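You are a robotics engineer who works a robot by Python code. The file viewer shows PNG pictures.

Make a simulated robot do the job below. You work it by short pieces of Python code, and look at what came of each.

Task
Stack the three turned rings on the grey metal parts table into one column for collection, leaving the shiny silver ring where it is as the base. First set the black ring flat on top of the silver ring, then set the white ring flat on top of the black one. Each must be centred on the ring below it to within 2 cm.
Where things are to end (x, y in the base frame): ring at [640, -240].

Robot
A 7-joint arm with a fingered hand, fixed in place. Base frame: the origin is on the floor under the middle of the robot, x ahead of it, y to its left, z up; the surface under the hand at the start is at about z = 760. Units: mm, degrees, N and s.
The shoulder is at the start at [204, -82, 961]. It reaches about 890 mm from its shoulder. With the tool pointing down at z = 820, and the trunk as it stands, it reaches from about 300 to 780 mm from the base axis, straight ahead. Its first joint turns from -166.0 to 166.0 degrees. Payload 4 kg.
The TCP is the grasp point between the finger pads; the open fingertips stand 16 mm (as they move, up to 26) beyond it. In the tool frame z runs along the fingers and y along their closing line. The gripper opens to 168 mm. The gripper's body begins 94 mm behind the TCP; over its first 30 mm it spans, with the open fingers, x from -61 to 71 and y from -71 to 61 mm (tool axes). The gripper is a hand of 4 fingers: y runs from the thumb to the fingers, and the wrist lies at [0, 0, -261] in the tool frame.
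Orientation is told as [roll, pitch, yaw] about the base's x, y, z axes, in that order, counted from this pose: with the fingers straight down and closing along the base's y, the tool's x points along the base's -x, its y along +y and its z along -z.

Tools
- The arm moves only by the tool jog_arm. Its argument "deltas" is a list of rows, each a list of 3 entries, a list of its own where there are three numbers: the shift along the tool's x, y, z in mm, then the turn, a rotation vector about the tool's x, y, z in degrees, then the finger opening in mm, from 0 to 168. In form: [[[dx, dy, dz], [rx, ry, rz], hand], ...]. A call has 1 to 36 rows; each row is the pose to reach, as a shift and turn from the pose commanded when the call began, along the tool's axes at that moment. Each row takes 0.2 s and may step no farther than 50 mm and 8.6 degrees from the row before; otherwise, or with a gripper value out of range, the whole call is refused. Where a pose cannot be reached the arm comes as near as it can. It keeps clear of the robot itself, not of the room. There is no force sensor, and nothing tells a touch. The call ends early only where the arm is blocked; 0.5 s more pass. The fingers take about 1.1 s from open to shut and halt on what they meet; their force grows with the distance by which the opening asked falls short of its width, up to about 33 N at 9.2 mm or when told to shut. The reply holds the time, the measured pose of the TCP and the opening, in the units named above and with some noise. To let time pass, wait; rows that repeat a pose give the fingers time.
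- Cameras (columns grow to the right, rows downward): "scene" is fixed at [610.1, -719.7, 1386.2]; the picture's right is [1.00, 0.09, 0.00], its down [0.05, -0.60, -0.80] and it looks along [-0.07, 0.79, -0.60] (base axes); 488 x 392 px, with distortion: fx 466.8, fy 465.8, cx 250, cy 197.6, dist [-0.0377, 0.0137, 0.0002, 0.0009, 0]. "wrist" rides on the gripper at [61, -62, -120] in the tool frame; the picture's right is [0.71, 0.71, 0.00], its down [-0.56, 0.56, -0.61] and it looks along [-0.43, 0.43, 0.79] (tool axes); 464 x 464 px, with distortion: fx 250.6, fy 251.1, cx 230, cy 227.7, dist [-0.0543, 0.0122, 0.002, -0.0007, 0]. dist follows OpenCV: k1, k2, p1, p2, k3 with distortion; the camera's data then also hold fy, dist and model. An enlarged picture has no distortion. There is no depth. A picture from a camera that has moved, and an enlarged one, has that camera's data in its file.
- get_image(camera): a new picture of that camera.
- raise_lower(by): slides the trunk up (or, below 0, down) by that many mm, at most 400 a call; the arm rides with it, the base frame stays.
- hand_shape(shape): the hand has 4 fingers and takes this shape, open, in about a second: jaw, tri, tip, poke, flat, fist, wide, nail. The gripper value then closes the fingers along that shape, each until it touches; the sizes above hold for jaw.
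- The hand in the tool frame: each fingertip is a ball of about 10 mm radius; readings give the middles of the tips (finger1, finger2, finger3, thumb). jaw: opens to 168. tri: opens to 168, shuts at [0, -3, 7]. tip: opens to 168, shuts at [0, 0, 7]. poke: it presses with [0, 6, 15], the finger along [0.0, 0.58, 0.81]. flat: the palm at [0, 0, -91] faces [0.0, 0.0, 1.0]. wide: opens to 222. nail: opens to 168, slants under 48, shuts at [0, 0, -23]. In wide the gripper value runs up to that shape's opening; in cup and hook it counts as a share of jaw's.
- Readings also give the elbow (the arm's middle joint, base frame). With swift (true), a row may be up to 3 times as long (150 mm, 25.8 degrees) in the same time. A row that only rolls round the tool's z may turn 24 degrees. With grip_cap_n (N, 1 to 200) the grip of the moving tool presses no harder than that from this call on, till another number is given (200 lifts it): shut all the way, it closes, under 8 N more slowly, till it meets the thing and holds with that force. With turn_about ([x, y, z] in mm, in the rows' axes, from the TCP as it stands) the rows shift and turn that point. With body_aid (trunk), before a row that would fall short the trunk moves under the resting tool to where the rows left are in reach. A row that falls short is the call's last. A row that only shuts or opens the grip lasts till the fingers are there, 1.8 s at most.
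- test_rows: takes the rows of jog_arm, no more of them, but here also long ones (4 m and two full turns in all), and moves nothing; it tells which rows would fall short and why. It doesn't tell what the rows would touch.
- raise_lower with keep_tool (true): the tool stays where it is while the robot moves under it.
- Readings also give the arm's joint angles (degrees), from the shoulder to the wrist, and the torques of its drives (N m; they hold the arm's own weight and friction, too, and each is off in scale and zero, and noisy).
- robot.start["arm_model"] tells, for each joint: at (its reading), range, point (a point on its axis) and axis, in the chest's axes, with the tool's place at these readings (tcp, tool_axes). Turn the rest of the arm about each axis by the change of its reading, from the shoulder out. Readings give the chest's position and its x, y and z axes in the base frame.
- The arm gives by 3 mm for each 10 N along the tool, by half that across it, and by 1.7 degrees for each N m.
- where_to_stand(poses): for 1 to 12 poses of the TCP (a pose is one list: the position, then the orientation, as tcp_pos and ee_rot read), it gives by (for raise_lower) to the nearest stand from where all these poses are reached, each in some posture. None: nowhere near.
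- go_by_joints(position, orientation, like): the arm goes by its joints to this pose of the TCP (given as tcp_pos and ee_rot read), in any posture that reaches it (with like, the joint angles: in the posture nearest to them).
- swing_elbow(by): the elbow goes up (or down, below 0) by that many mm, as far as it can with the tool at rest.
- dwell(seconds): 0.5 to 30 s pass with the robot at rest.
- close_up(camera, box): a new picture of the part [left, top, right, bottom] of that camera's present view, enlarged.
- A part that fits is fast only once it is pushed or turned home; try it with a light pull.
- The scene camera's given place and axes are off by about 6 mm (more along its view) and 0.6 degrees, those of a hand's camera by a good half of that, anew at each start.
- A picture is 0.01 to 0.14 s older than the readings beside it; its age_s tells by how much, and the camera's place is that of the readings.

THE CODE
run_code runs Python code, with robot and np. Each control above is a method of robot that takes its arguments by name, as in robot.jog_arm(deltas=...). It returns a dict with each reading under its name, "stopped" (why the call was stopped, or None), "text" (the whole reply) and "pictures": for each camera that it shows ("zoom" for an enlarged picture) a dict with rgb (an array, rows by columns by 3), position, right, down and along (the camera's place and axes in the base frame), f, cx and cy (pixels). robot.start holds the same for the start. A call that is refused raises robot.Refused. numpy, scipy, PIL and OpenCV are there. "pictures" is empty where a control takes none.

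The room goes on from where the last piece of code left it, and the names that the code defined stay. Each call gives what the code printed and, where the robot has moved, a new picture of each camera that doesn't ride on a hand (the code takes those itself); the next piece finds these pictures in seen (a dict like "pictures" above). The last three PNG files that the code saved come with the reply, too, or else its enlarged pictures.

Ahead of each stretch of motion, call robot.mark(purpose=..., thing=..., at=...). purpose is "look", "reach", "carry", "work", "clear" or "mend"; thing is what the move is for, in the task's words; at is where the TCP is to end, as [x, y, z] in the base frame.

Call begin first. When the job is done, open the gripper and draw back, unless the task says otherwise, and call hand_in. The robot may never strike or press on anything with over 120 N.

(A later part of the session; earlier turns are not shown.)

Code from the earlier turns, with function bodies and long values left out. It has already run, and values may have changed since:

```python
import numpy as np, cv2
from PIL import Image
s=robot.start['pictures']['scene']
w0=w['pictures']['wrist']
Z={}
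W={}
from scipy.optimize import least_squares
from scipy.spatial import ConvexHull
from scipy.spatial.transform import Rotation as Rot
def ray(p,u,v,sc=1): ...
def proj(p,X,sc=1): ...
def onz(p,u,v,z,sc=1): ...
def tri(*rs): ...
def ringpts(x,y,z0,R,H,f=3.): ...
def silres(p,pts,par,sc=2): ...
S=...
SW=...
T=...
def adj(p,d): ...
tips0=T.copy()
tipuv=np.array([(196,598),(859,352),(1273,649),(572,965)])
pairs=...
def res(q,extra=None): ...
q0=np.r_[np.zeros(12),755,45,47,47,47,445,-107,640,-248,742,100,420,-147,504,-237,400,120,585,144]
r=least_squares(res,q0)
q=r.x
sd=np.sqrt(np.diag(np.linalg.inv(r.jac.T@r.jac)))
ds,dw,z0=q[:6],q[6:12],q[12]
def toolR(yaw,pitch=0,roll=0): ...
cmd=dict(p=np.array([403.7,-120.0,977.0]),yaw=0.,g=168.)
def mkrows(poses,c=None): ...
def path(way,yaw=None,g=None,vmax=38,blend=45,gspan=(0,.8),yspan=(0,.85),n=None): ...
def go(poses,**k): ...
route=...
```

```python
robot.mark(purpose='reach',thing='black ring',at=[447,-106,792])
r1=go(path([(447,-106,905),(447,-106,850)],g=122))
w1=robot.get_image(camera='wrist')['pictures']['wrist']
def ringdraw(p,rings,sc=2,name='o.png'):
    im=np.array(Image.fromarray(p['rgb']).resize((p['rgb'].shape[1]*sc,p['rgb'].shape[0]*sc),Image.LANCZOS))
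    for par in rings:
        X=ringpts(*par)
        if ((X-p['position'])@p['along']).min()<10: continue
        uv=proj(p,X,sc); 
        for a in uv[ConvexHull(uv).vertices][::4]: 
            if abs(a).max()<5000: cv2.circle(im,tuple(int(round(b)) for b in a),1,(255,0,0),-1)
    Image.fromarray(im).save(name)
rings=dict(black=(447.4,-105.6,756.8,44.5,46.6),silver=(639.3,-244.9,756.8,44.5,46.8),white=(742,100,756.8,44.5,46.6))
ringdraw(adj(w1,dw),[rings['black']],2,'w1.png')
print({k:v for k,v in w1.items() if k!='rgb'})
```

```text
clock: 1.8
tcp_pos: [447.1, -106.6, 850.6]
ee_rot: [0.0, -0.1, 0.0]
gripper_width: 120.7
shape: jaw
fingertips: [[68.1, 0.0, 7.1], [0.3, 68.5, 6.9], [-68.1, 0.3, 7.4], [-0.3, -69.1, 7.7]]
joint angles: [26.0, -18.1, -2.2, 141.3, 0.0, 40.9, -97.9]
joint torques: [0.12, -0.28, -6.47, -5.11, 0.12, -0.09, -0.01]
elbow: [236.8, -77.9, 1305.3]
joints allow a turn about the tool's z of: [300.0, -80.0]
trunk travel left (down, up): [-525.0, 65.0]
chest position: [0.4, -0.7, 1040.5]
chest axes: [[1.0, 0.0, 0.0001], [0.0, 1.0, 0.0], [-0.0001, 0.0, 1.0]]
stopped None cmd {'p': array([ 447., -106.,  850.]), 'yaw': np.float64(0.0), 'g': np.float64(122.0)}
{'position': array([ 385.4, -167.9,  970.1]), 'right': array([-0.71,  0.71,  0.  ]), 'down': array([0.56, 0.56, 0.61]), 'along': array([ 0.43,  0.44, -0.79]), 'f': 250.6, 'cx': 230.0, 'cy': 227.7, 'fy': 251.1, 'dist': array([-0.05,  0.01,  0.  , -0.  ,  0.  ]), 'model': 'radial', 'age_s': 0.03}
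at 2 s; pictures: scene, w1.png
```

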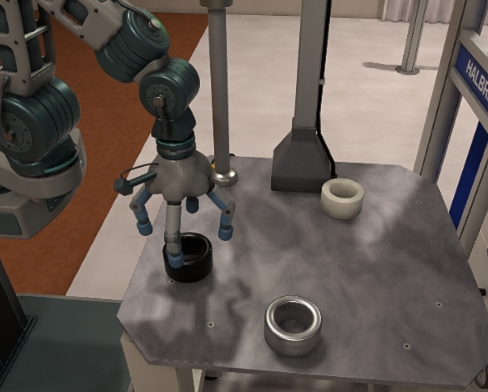

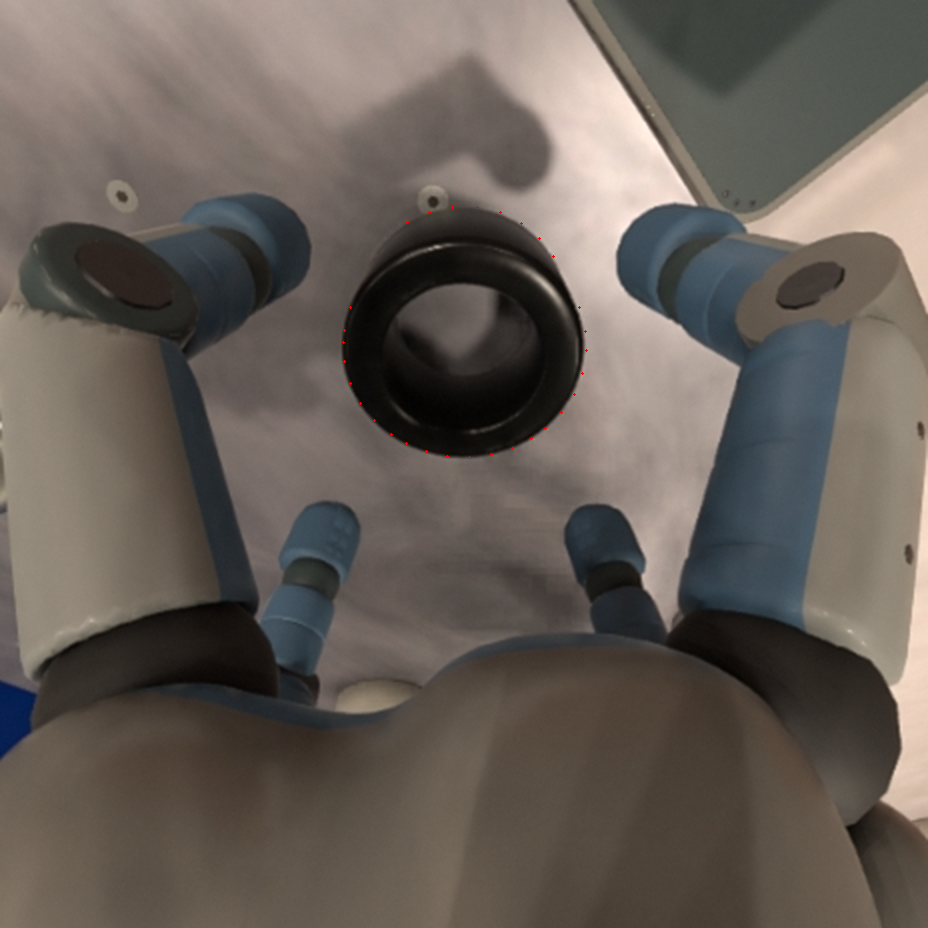

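```python
robot.mark(purpose='reach',thing='black ring',at=[447.5,-106,789])
ps=path([(447.5,-106,789)],n=5)
ps+=[(ps[-1][0],0.,70.)]
r2=go(ps)
w2=robot.get_image(camera='wrist')['pictures']['wrist']
ringdraw(adj(w2,dw),[rings['black']],2,'w2.png')
z=robot.close_up(camera='scene',box=[125,190,255,300])['pictures']['zoom']
ringdraw(adj(z,ds),[rings['black']],2,'z2.png')
```

```text
clock: 4.5
tcp_pos: [447.7, -105.1, 788.3]
ee_rot: [0.1, -0.1, 0.0]
gripper_width: 82.7
shape: jaw
fingertips: [[50.1, 0.7, 6.6], [-0.7, 49.8, 7.0], [-50.5, -0.4, 5.6], [0.5, -49.8, 6.3]]
joint angles: [25.9, -17.9, 10.8, 143.5, -0.1, 25.7, -98.0]
joint torques: [0.2, -0.18, -8.61, -4.16, 0.12, -0.01, -0.02]
elbow: [296.6, -85.0, 1294.2]
joints allow a turn about the tool's z of: [300.0, -80.0]
trunk travel left (down, up): [-525.0, 65.0]
chest position: [0.6, -0.7, 1040.5]
chest axes: [[1.0, 0.0, -0.0001], [0.0, 1.0, 0.0], [0.0001, 0.0, 1.0]]
stopped None cmd {'p': array([ 447.5, -106. ,  789. ]), 'yaw': 0.0, 'g': 70.0}
at 5 s; pictures: scene, w2.png, z2.png
```

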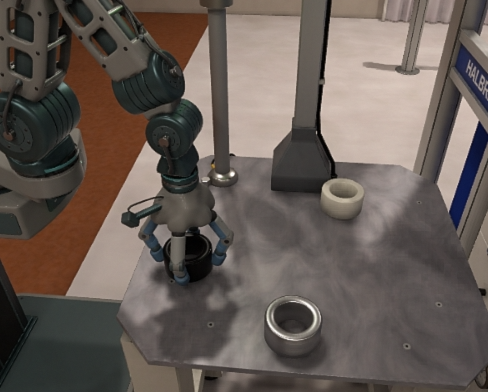

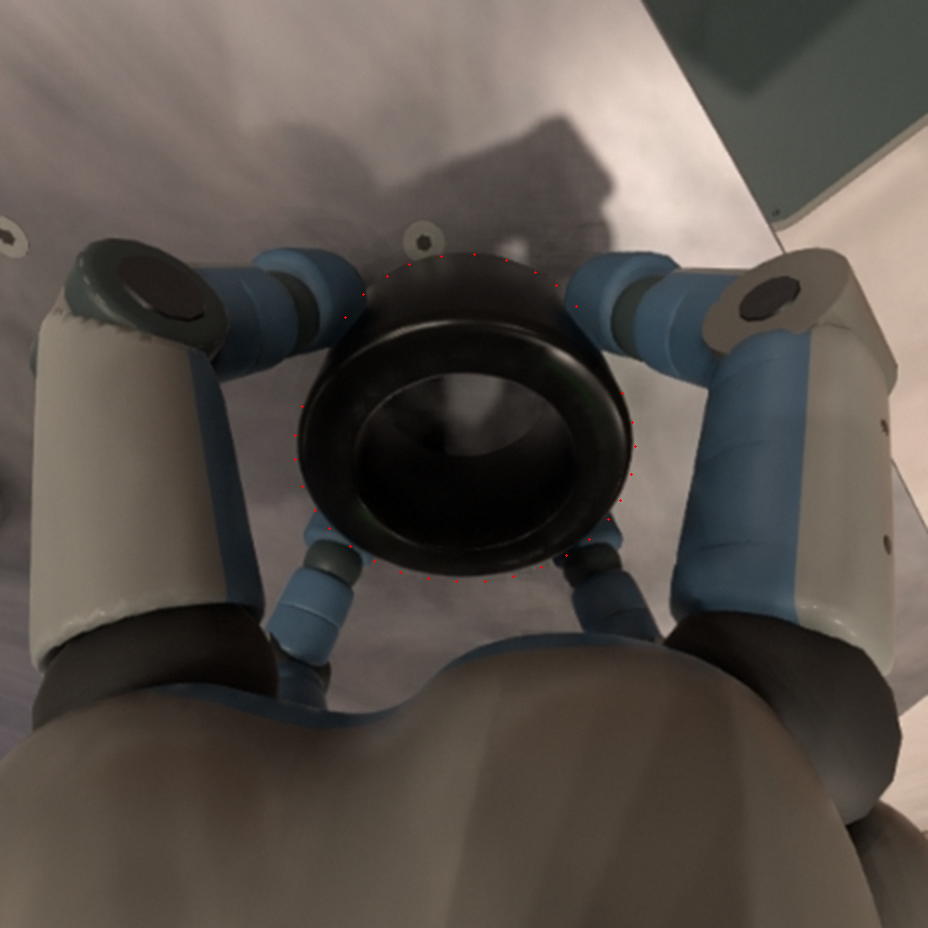

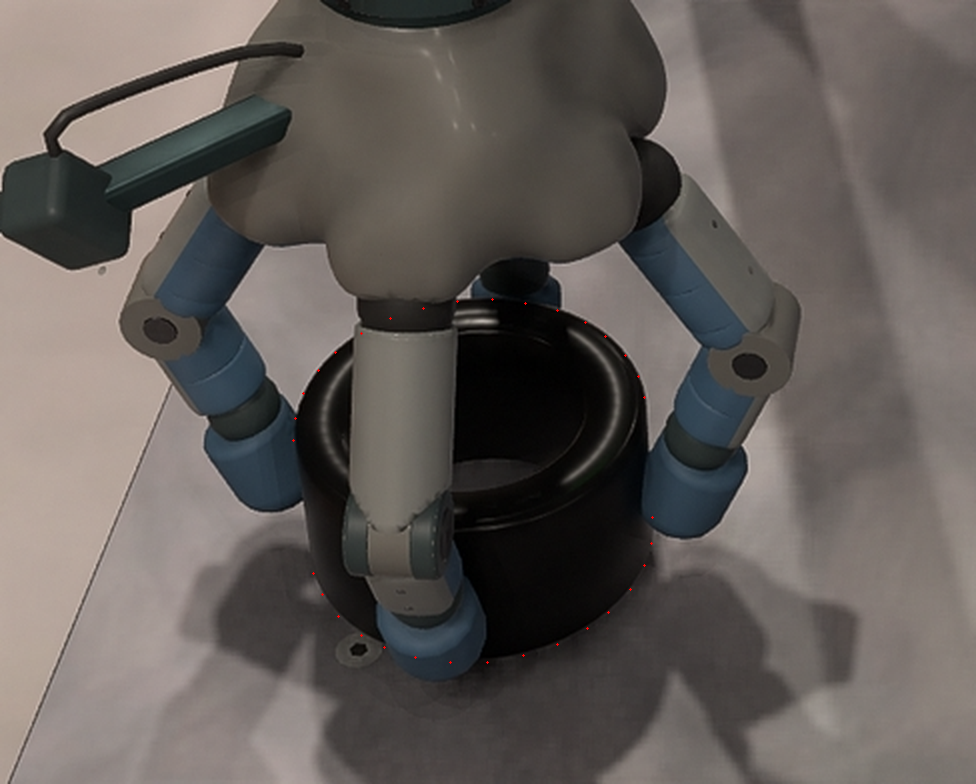

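```python
robot.mark(purpose='carry',thing='black ring',at=[639.5,-245,836])
r3=go(path([(447.5,-106,885),(639.5,-245,885),(639.5,-245,855)],blend=65,vmax=40))
w3=robot.get_image(camera='wrist')['pictures']['wrist']
t=np.array(r3['tcp_pos']); held=(t[0],t[1],t[2]-31.5,44.5,46.6)
ringdraw(adj(w3,dw),[rings['silver'],held],2,'w3.png')
z3=robot.close_up(camera='scene',box=[228,245,368,365])['pictures']['zoom']
ringdraw(adj(z3,ds),[rings['silver'],held],3,'z3.png')
```

```text
clock: 7.6
tcp_pos: [639.4, -244.1, 855.1]
ee_rot: [0.0, -0.1, 0.0]
gripper_width: 82.7
shape: jaw
fingertips: [[49.6, 0.3, 5.9], [-0.7, 49.8, 7.0], [-50.5, -0.4, 5.6], [0.5, -49.8, 6.3]]
joint angles: [29.3, -8.7, 39.6, 78.6, 0.0, 61.8, -110.6]
joint torques: [0.49, -0.2, -17.95, -7.02, 0.1, -0.1, -0.07]
elbow: [384.9, -151.6, 1217.8]
joints allow a turn about the tool's z of: [290.0, -60.0]
trunk travel left (down, up): [-525.0, 65.0]
chest position: [0.7, -0.8, 1040.5]
chest axes: [[1.0, 0.0, -0.0002], [0.0, 1.0, 0.0001], [0.0002, -0.0001, 1.0]]
stopped None cmd {'p': array([ 639.5, -245. ,  855. ]), 'yaw': np.float64(0.0), 'g': np.float64(70.0)}
at 8 s; pictures: scene, w3.png, z3.png
```

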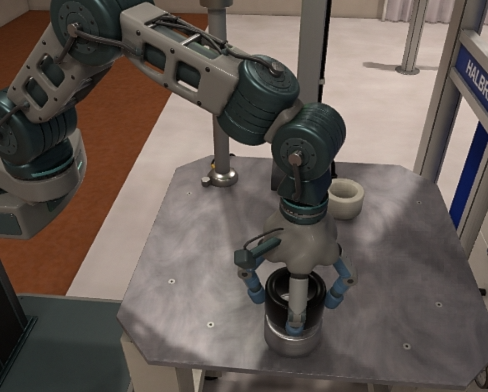

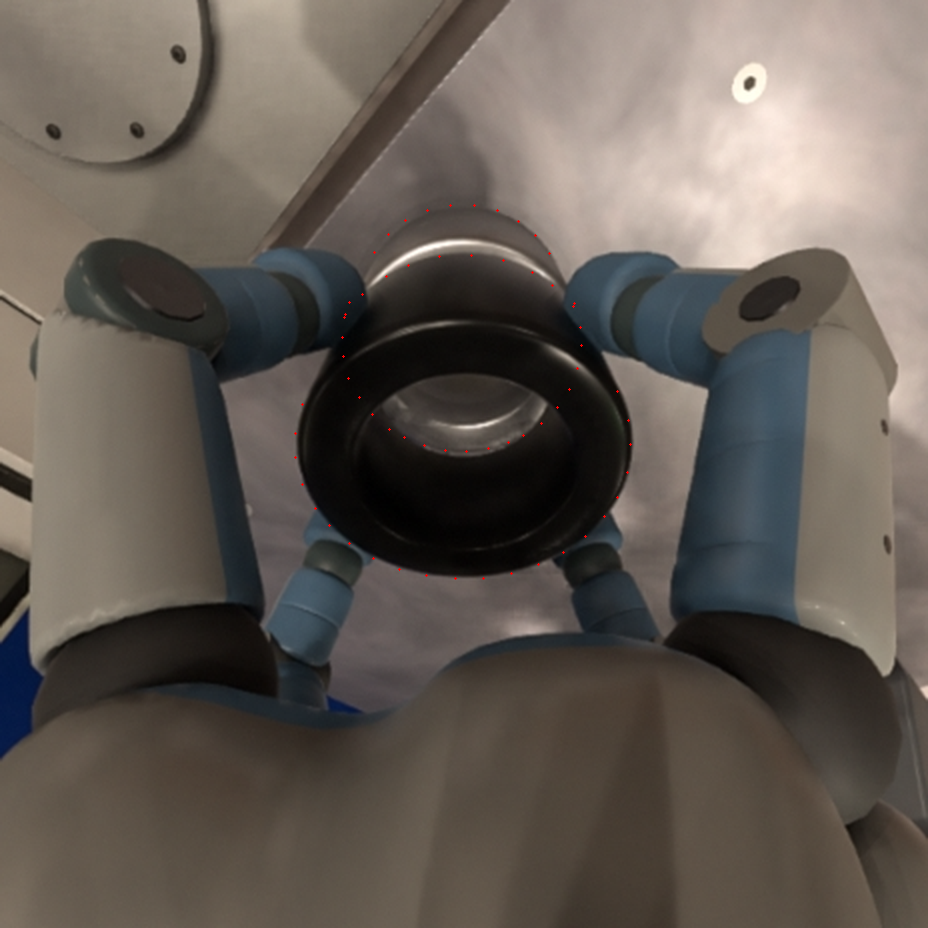

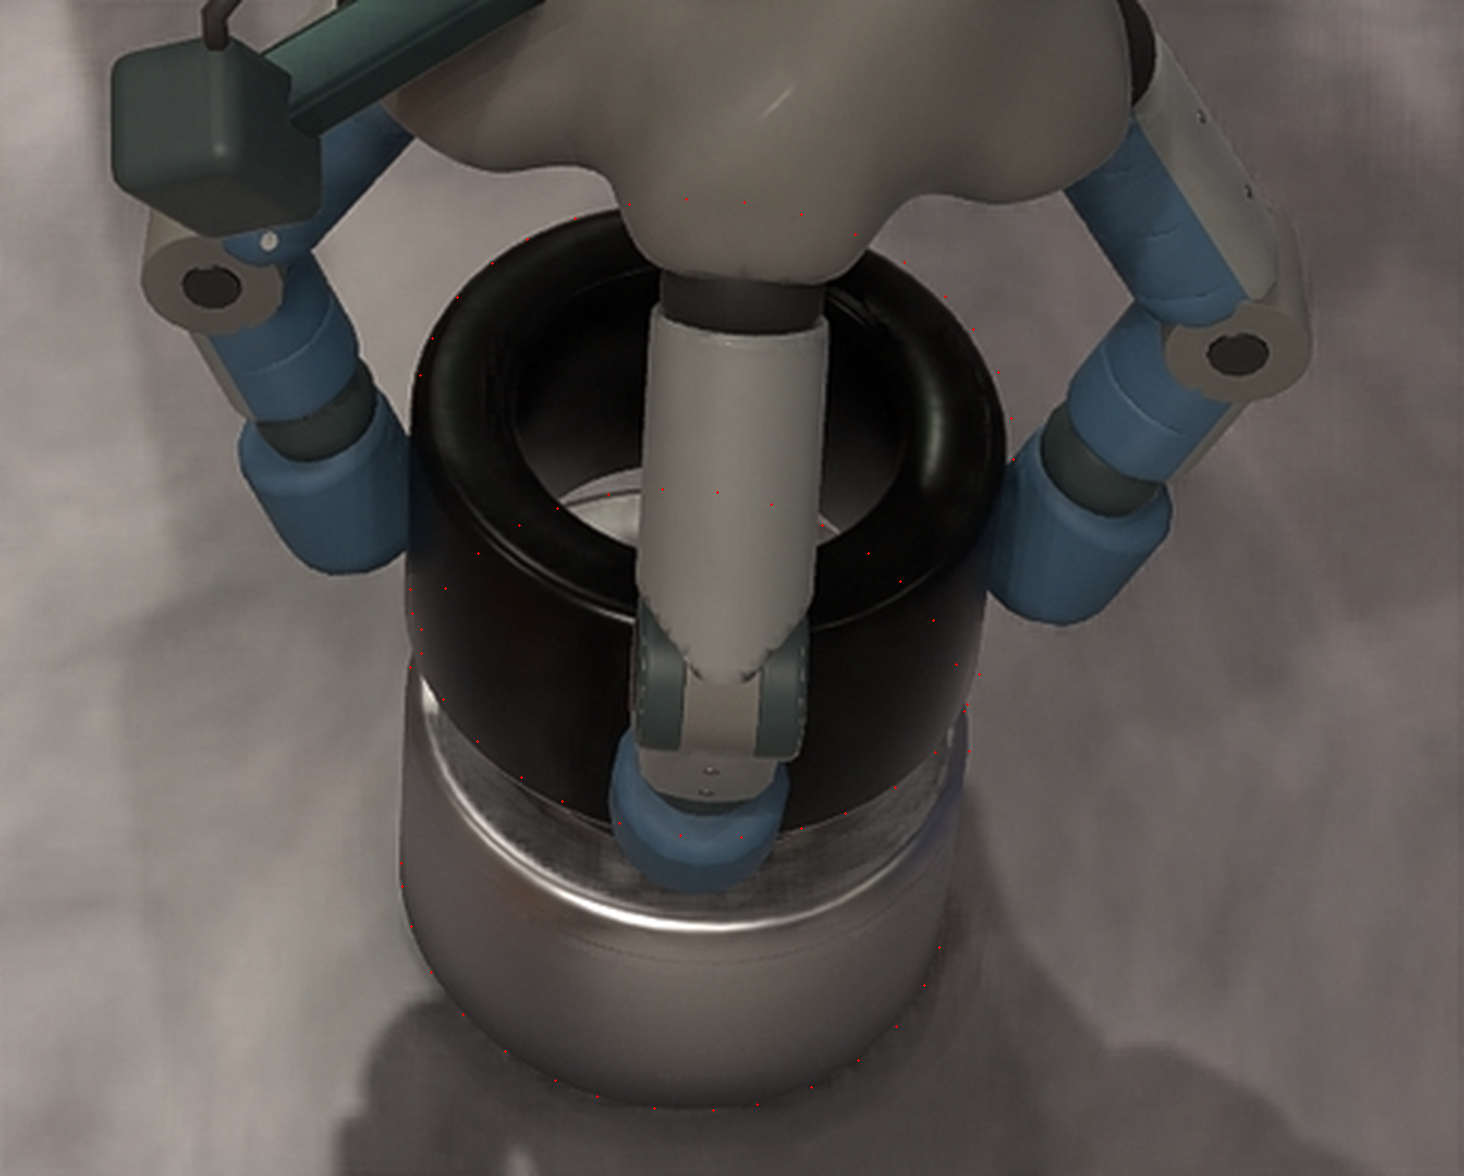

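```python
robot.mark(purpose='carry',thing='black ring',at=[640,-244.5,835])
r4=go(path([(640,-244.5,834.8)],n=4))
w4=robot.get_image(camera='wrist')['pictures']['wrist']
t=np.array(r4['tcp_pos']); held=(t[0],t[1],t[2]-31.5,44.5,46.6)
ringdraw(adj(w4,dw),[rings['silver'],held],2,'w4.png')
z4=robot.close_up(camera='scene',box=[228,245,368,365])['pictures']['zoom']
ringdraw(adj(z4,ds),[rings['silver'],held],3,'z4.png')
```

```text
clock: 8.9
tcp_pos: [640.6, -245.6, 835.8]
ee_rot: [0.0, -0.1, 0.0]
gripper_width: 82.7
shape: jaw
fingertips: [[49.6, 0.3, 5.9], [-0.7, 49.8, 7.0], [-50.5, -0.4, 5.6], [0.5, -49.8, 6.3]]
joint angles: [29.3, -8.8, 41.7, 79.3, -0.1, 59.0, -110.5]
joint torques: [0.07, 0.09, -17.49, -6.91, -0.03, -0.12, 0.01]
elbow: [396.0, -153.9, 1210.1]
joints allow a turn about the tool's z of: [290.0, -60.0]
trunk travel left (down, up): [-525.0, 65.0]
chest position: [0.6, -0.8, 1040.6]
chest axes: [[1.0, 0.0, -0.0001], [0.0, 1.0, 0.0001], [0.0001, -0.0001, 1.0]]
stopped None cmd {'p': array([ 640. , -244.5,  834.8]), 'yaw': np.float64(0.0), 'g': np.float64(70.0)}
at 9 s; pictures: scene, w4.png, z4.png
```

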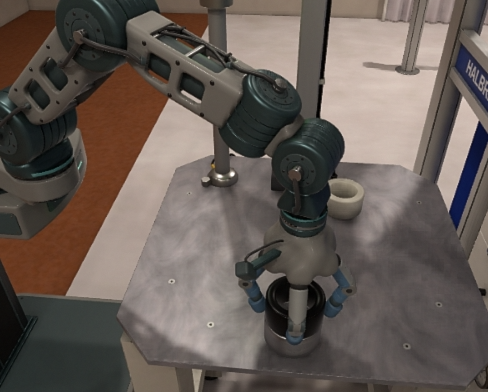

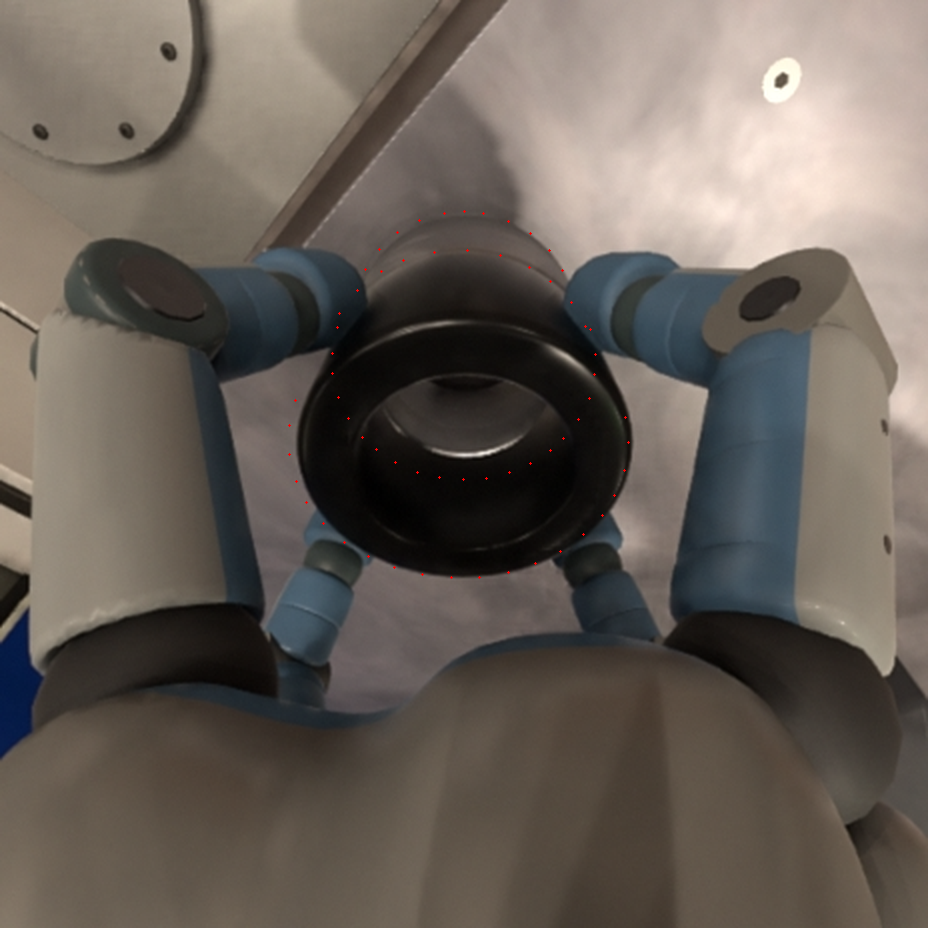

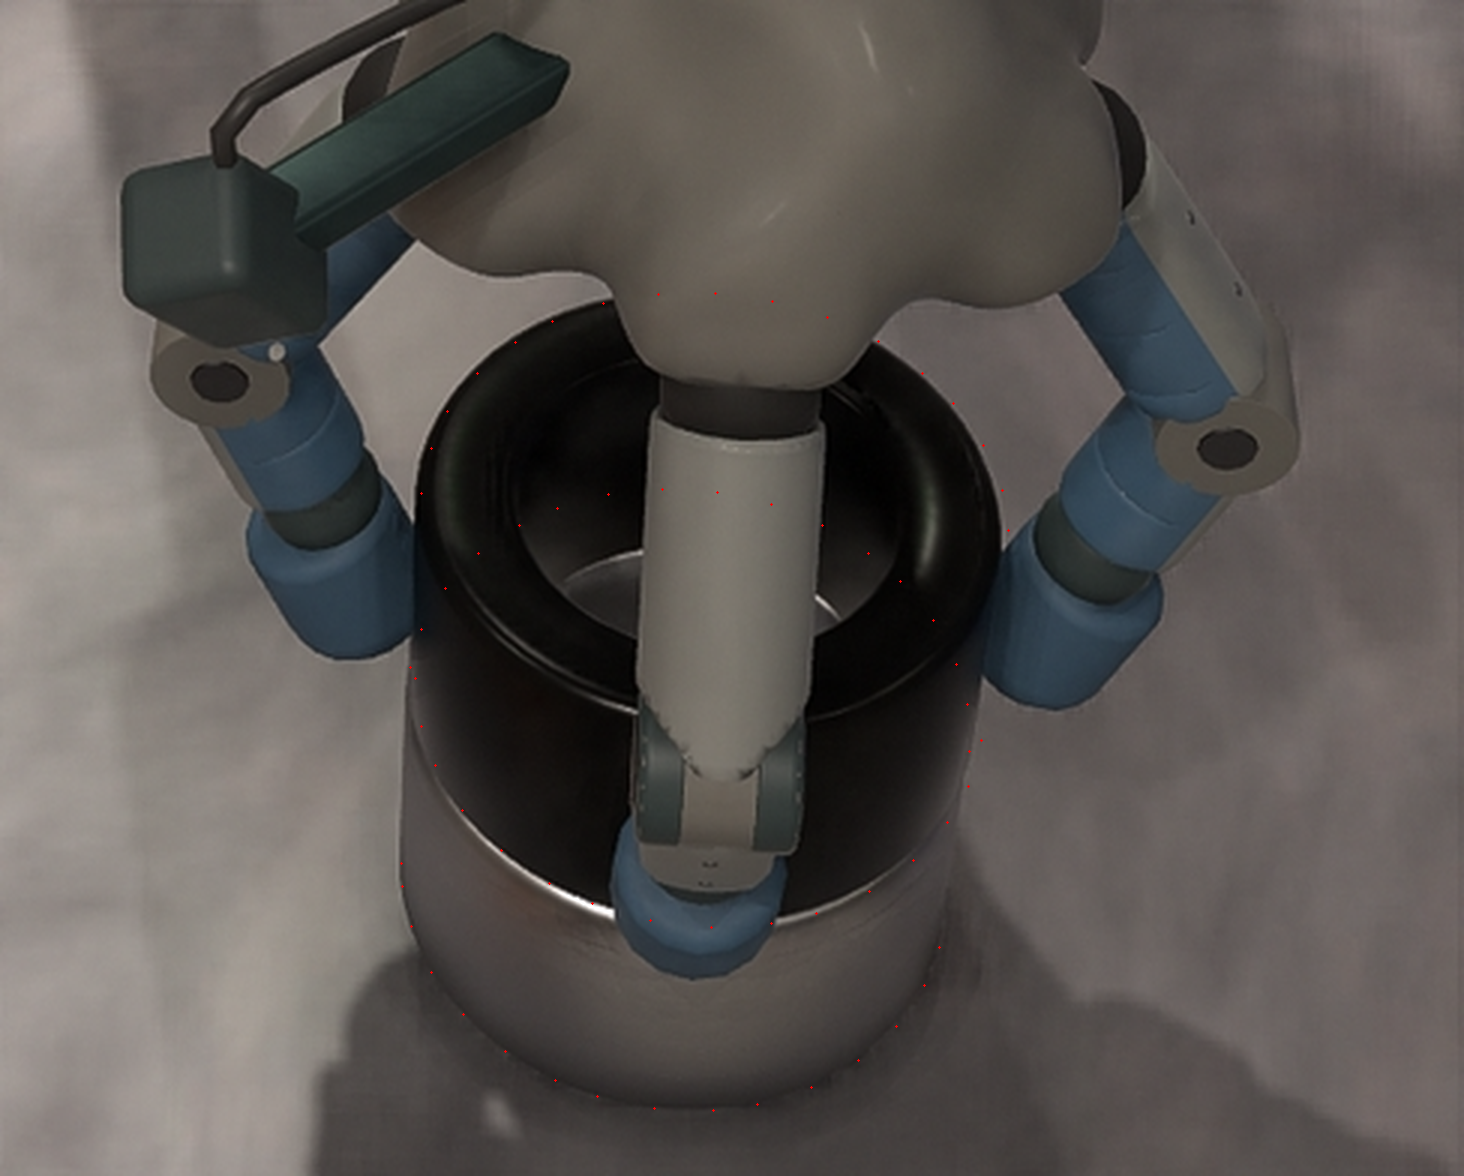

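```python
robot.mark(purpose='clear',thing='black ring',at=[640,-244.5,900])
r5=go([(cmd['p'].copy(),0.,118.)])
robot.mark(purpose='reach',thing='white ring',at=[742,100,789])
ps=path([(640,-244.5,912),(742,100,880),(742,100,842)],yaw=-10,blend=45,vmax=40,yspan=(.2,.85))
print(np.array([[*p,y,g] for p,y,g in ps]))
print(robot.test_rows(deltas=mkrows(ps))['text'])
r6=go(ps)
w6=robot.get_image(camera='wrist')['pictures']['wrist']
ringdraw(adj(w6,dw),[rings['white']],2,'w6.png')
z6=robot.close_up(camera='scene',box=[200,0,460,240])['pictures']['zoom']
ringdraw(adj(z6,ds),[rings['white']],3,'z6.png')
z7=robot.close_up(camera='scene',box=[228,245,368,365])['pictures']['zoom']
ringdraw(adj(z7,ds),[rings['silver'],(639.3,-244.9,803.6,44.5,46.6)],2,'z7.png')
```

```text
clock: 10.1
tcp_pos: [640.8, -245.6, 835.8]
ee_rot: [0.0, -0.1, 0.0]
gripper_width: 117.9
shape: jaw
fingertips: [[69.1, 0.2, 7.5], [0.7, 68.8, 6.8], [-69.5, 0.2, 7.3], [0.0, -69.1, 6.9]]
joint angles: [29.3, -8.8, 41.7, 79.3, 0.0, 59.0, -110.5]
joint torques: [0.01, -0.15, -17.37, -6.45, 0.12, -0.01, -0.03]
elbow: [396.0, -153.9, 1210.1]
joints allow a turn about the tool's z of: [290.0, -60.0]
trunk travel left (down, up): [-525.0, 65.0]
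chest position: [0.6, -0.7, 1040.5]
chest axes: [[1.0, 0.0, -0.0001], [0.0, 1.0, 0.0], [0.0001, 0.0, 1.0]]
stopped None cmd {'p': array([ 640. , -244.5,  834.8]), 'yaw': 0.0, 'g': 118.0}
[[ 640.   -244.5   838.18    0.    118.  ]
 [ 640.   -244.5   848.23    0.    118.  ]
 [ 640.   -244.5   864.62    0.    118.  ]
 [ 640.82 -241.74  886.58    0.    118.  ]
 [ 646.01 -224.19  905.71    0.    118.  ]
 [ 654.94 -194.02  907.31   -0.17  118.  ]
 [ 664.89 -160.44  904.19   -1.03  118.  ]
 [ 675.49 -124.64  900.87   -2.52  118.  ]
 [ 686.42  -87.72  897.44   -4.42  118.  ]
 [ 697.35  -50.8   894.01   -6.41  118.  ]
 [ 707.95  -15.    890.68   -8.14  118.  ]
 [ 717.9    18.59  887.56   -9.36  118.  ]
 [ 726.88   48.95  884.74   -9.94  118.  ]
 [ 734.57   74.92  880.71  -10.    118.  ]
 [ 740.03   93.36  870.07  -10.    118.  ]
 [ 741.93   99.76  855.41  -10.    118.  ]
 [ 742.    100.    845.38  -10.    118.  ]
 [ 742.    100.    842.    -10.    118.  ]]
every row is in reach
fingertips at the last pose, as now bent (base frame): [[674.0, 112.0, 835.0], [754.0, 168.0, 835.0], [810.0, 88.0, 835.0], [730.0, 32.0, 835.0]]
clock: 14.0
tcp_pos: [743.0, 100.4, 841.3]
ee_rot: [-0.2, 0.0, -10.1]
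gripper_width: 118.2
shape: jaw
fingertips: [[69.1, 0.2, 7.5], [0.7, 68.8, 6.8], [-69.5, 0.2, 7.3], [0.0, -69.1, 6.9]]
joint angles: [-0.6, -10.4, 57.6, 49.2, 0.4, 73.2, -69.3]
joint torques: [0.63, -0.44, -20.12, -6.59, -0.08, -0.06, 0.03]
elbow: [462.1, 48.4, 1149.2]
joints allow a turn about the tool's z of: [250.0, -100.0]
trunk travel left (down, up): [-525.0, 65.0]
chest position: [0.6, -0.6, 1040.5]
chest axes: [[1.0, 0.0, 0.0], [0.0, 1.0, -0.0001], [0.0, 0.0001, 1.0]]
stopped None cmd {'p': array([742., 100., 842.]), 'yaw': np.float64(-10.0), 'g': np.float64(118.0)}
at 14 s; pictures: scene, w6.png, z6.png, z7.png
```

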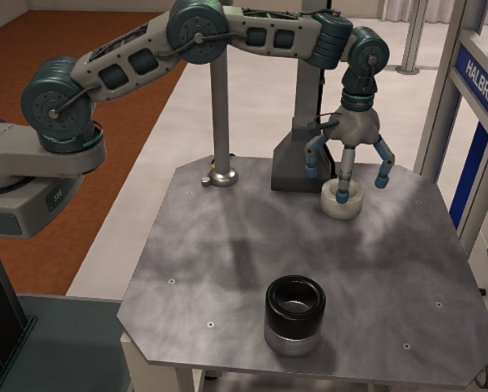

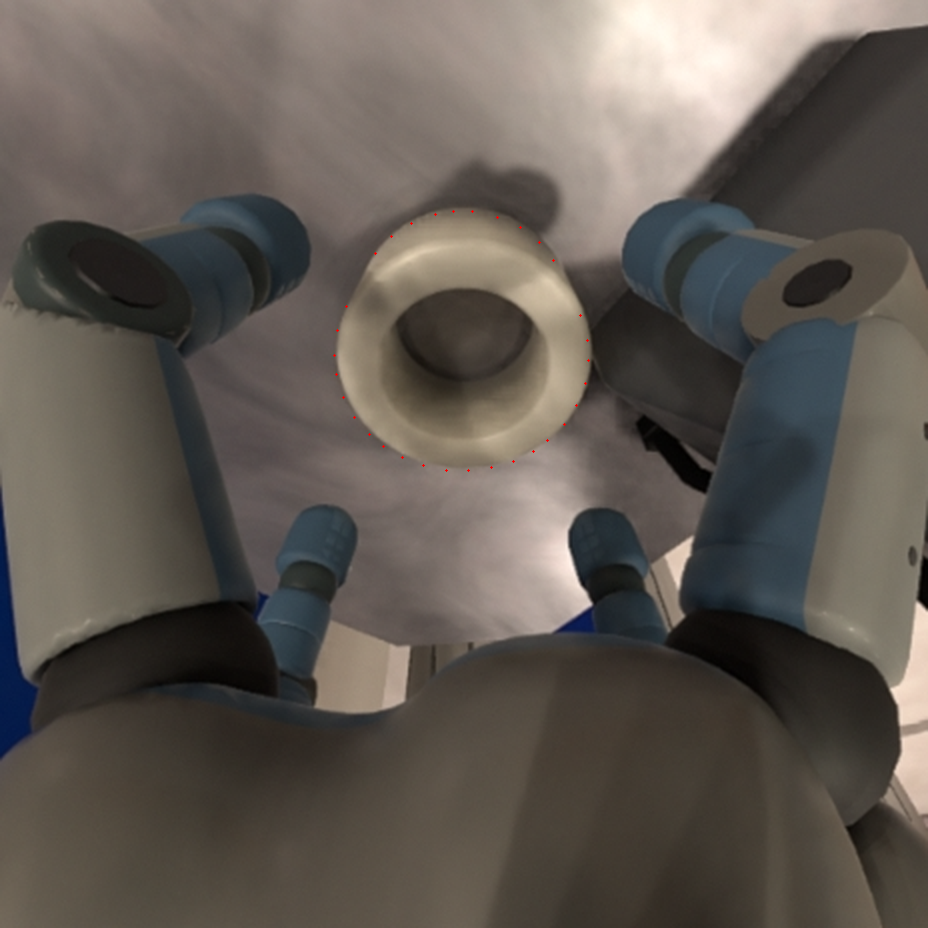

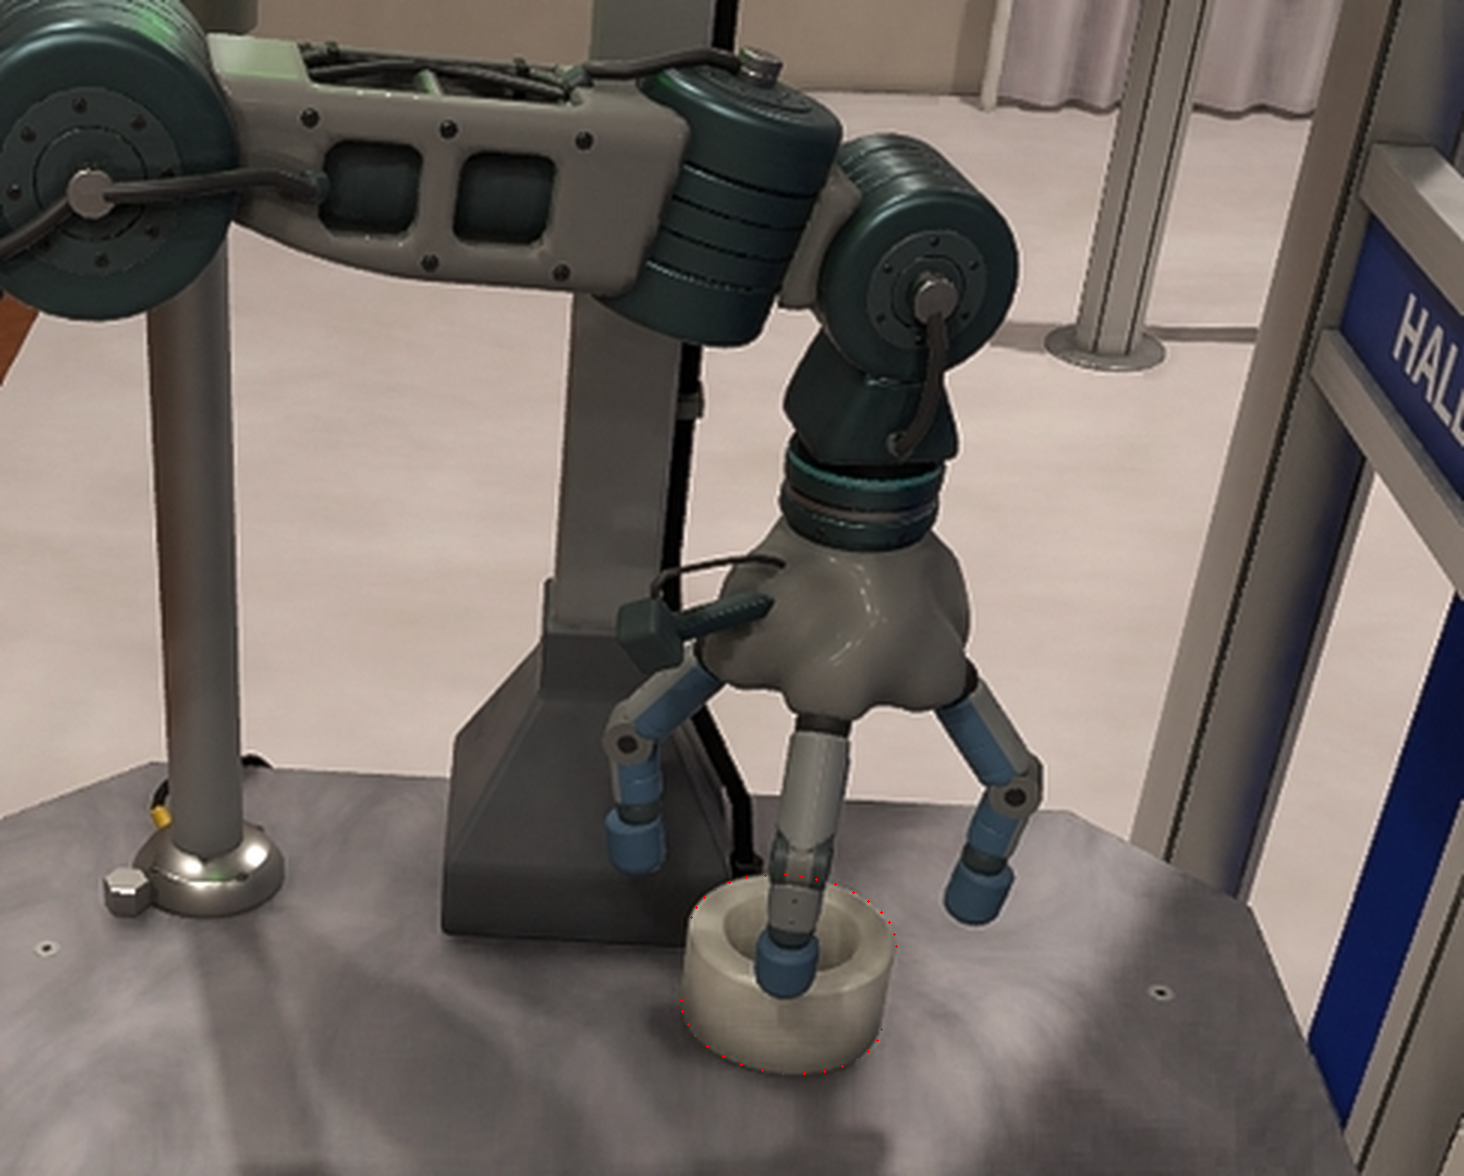

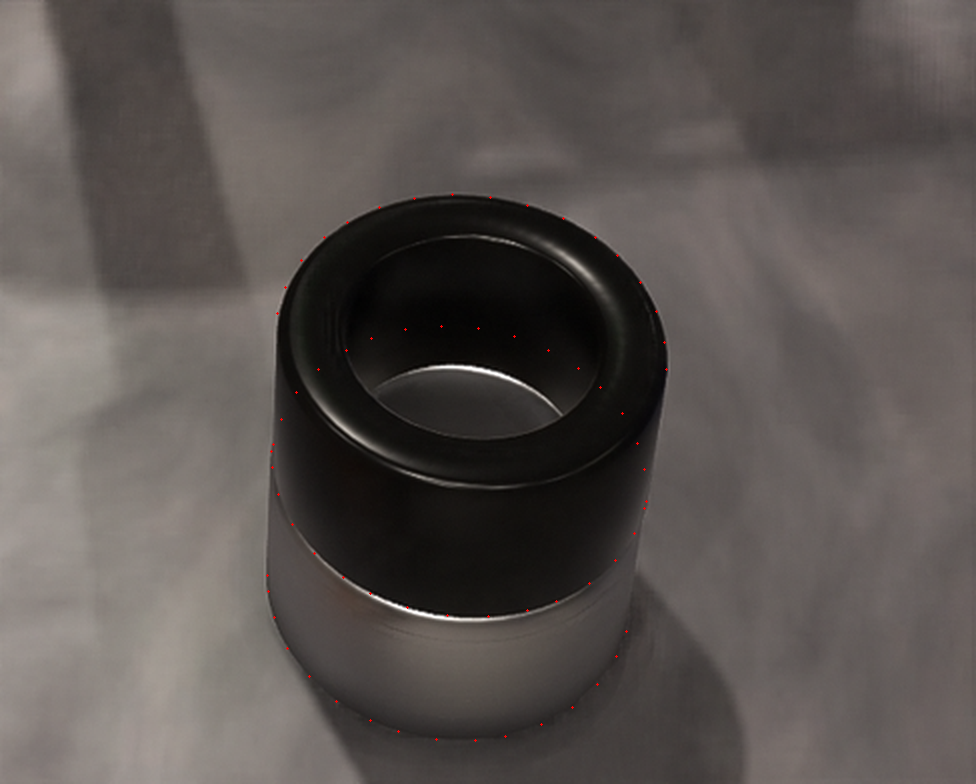

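```python
robot.mark(purpose='reach',thing='white ring',at=[741,99.5,789])
ps=path([(741,99.5,789)],n=5)
ps+=[(ps[-1][0],-10.,70.)]
r8=go(ps)
w8=robot.get_image(camera='wrist')['pictures']['wrist']
ringdraw(adj(w8,dw),[rings['white']],2,'w8.png')
z8=robot.close_up(camera='scene',box=[280,125,410,235])['pictures']['zoom']
ringdraw(adj(z8,ds),[rings['white']],2,'z8.png')
```

```text
clock: 16.6
tcp_pos: [741.3, 100.2, 789.5]
ee_rot: [-0.1, -0.1, -10.1]
gripper_width: 81.9
shape: jaw
fingertips: [[51.3, 0.0, 7.3], [-0.3, 50.5, 6.6], [-50.4, 0.1, 6.6], [0.2, -48.8, 6.4]]
joint angles: [-0.1, -10.8, 61.8, 52.2, 0.1, 66.0, -69.1]
joint torques: [-0.05, -0.09, -19.56, -7.08, -0.09, -0.15, 0.02]
elbow: [471.0, 45.9, 1133.2]
joints allow a turn about the tool's z of: [250.0, -100.0]
trunk travel left (down, up): [-525.0, 65.0]
chest position: [0.6, -0.6, 1040.5]
chest axes: [[1.0, 0.0, -0.0001], [0.0, 1.0, -0.0001], [0.0001, 0.0001, 1.0]]
stopped None cmd {'p': array([741. ,  99.5, 789. ]), 'yaw': -10.0, 'g': 70.0}
at 17 s; pictures: scene, w8.png, z8.png
```

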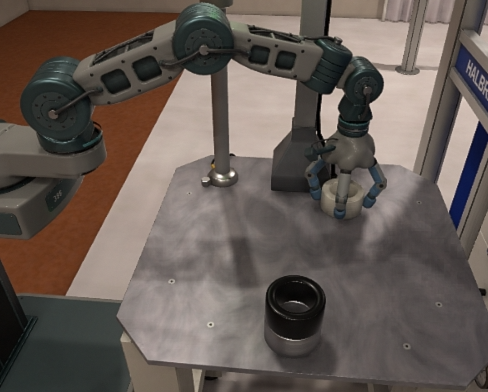

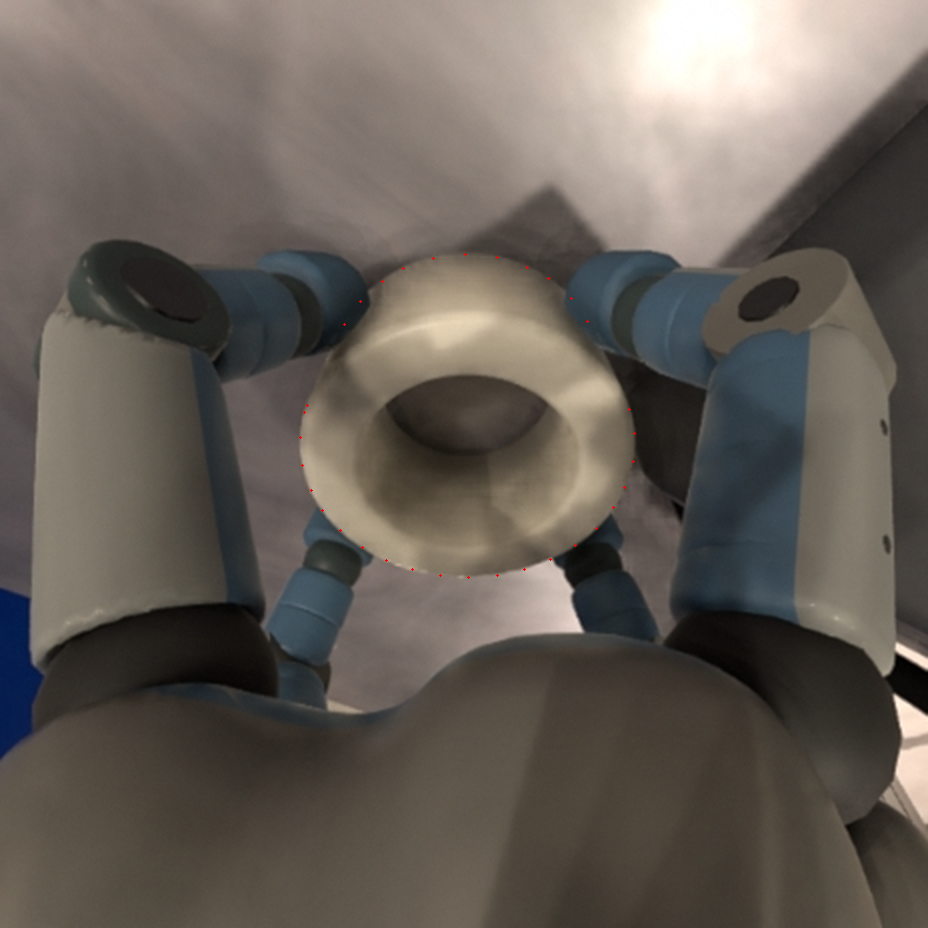

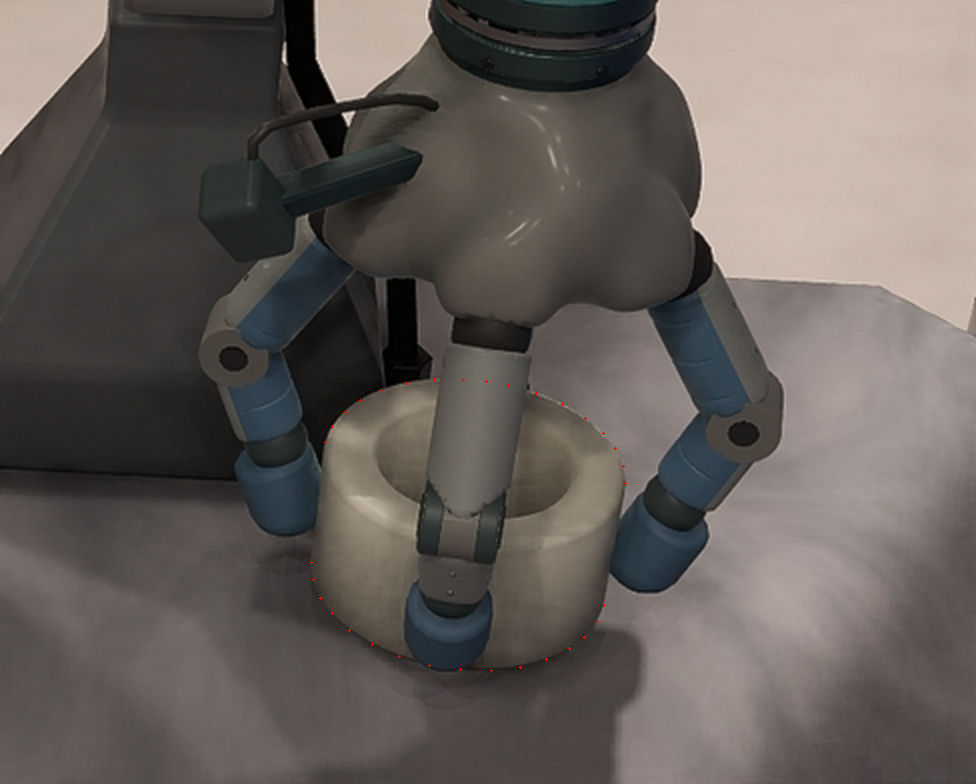

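```python
robot.mark(purpose='carry',thing='white ring',at=[640,-244.5,882])
ps=path([(741,99.5,875),(639.7,-244.7,935),(639.7,-244.7,901)],blend=55,vmax=40)
print(robot.test_rows(deltas=mkrows(ps))['text'])
r9=go(ps)
w9=robot.get_image(camera='wrist')['pictures']['wrist']
blk=(639.5,-244.9,803.6,44.5,46.6); held=(*cmd['p'][:2],cmd['p'][2]-32,44.5,46.6)
ringdraw(adj(w9,dw),[rings['silver'],blk,held],2,'w9.png')
z9=robot.close_up(camera='scene',box=[218,215,378,365])['pictures']['zoom']
ringdraw(adj(z9,ds),[rings['silver'],blk,held],3,'z9.png')
```

```text
every row is in reach
fingertips at the last pose, as now bent (base frame): [[590.0, -236.0, 894.0], [649.0, -194.0, 894.0], [689.0, -253.0, 894.0], [631.0, -293.0, 895.0]]
clock: 20.6
tcp_pos: [640.9, -244.7, 900.6]
ee_rot: [-0.1, 0.0, -10.1]
gripper_width: 81.9
shape: jaw
fingertips: [[49.8, -0.2, 6.5], [-0.3, 50.5, 6.6], [-50.4, 0.1, 6.6], [0.2, -48.8, 6.4]]
joint angles: [26.9, -5.4, 36.1, 75.0, 0.1, 68.8, -101.5]
joint torques: [0.41, -0.25, -17.95, -7.51, 0.11, -0.03, -0.03]
elbow: [379.2, -140.6, 1233.0]
joints allow a turn about the tool's z of: [280.0, -70.0]
trunk travel left (down, up): [-525.0, 65.0]
chest position: [0.8, -0.9, 1040.5]
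chest axes: [[1.0, 0.0, -0.0003], [0.0, 1.0, 0.0002], [0.0003, -0.0002, 1.0]]
stopped None cmd {'p': array([ 639.7, -244.7,  901. ]), 'yaw': np.float64(-10.0), 'g': np.float64(70.0)}
at 21 s; pictures: scene, w9.png, z9.png
```

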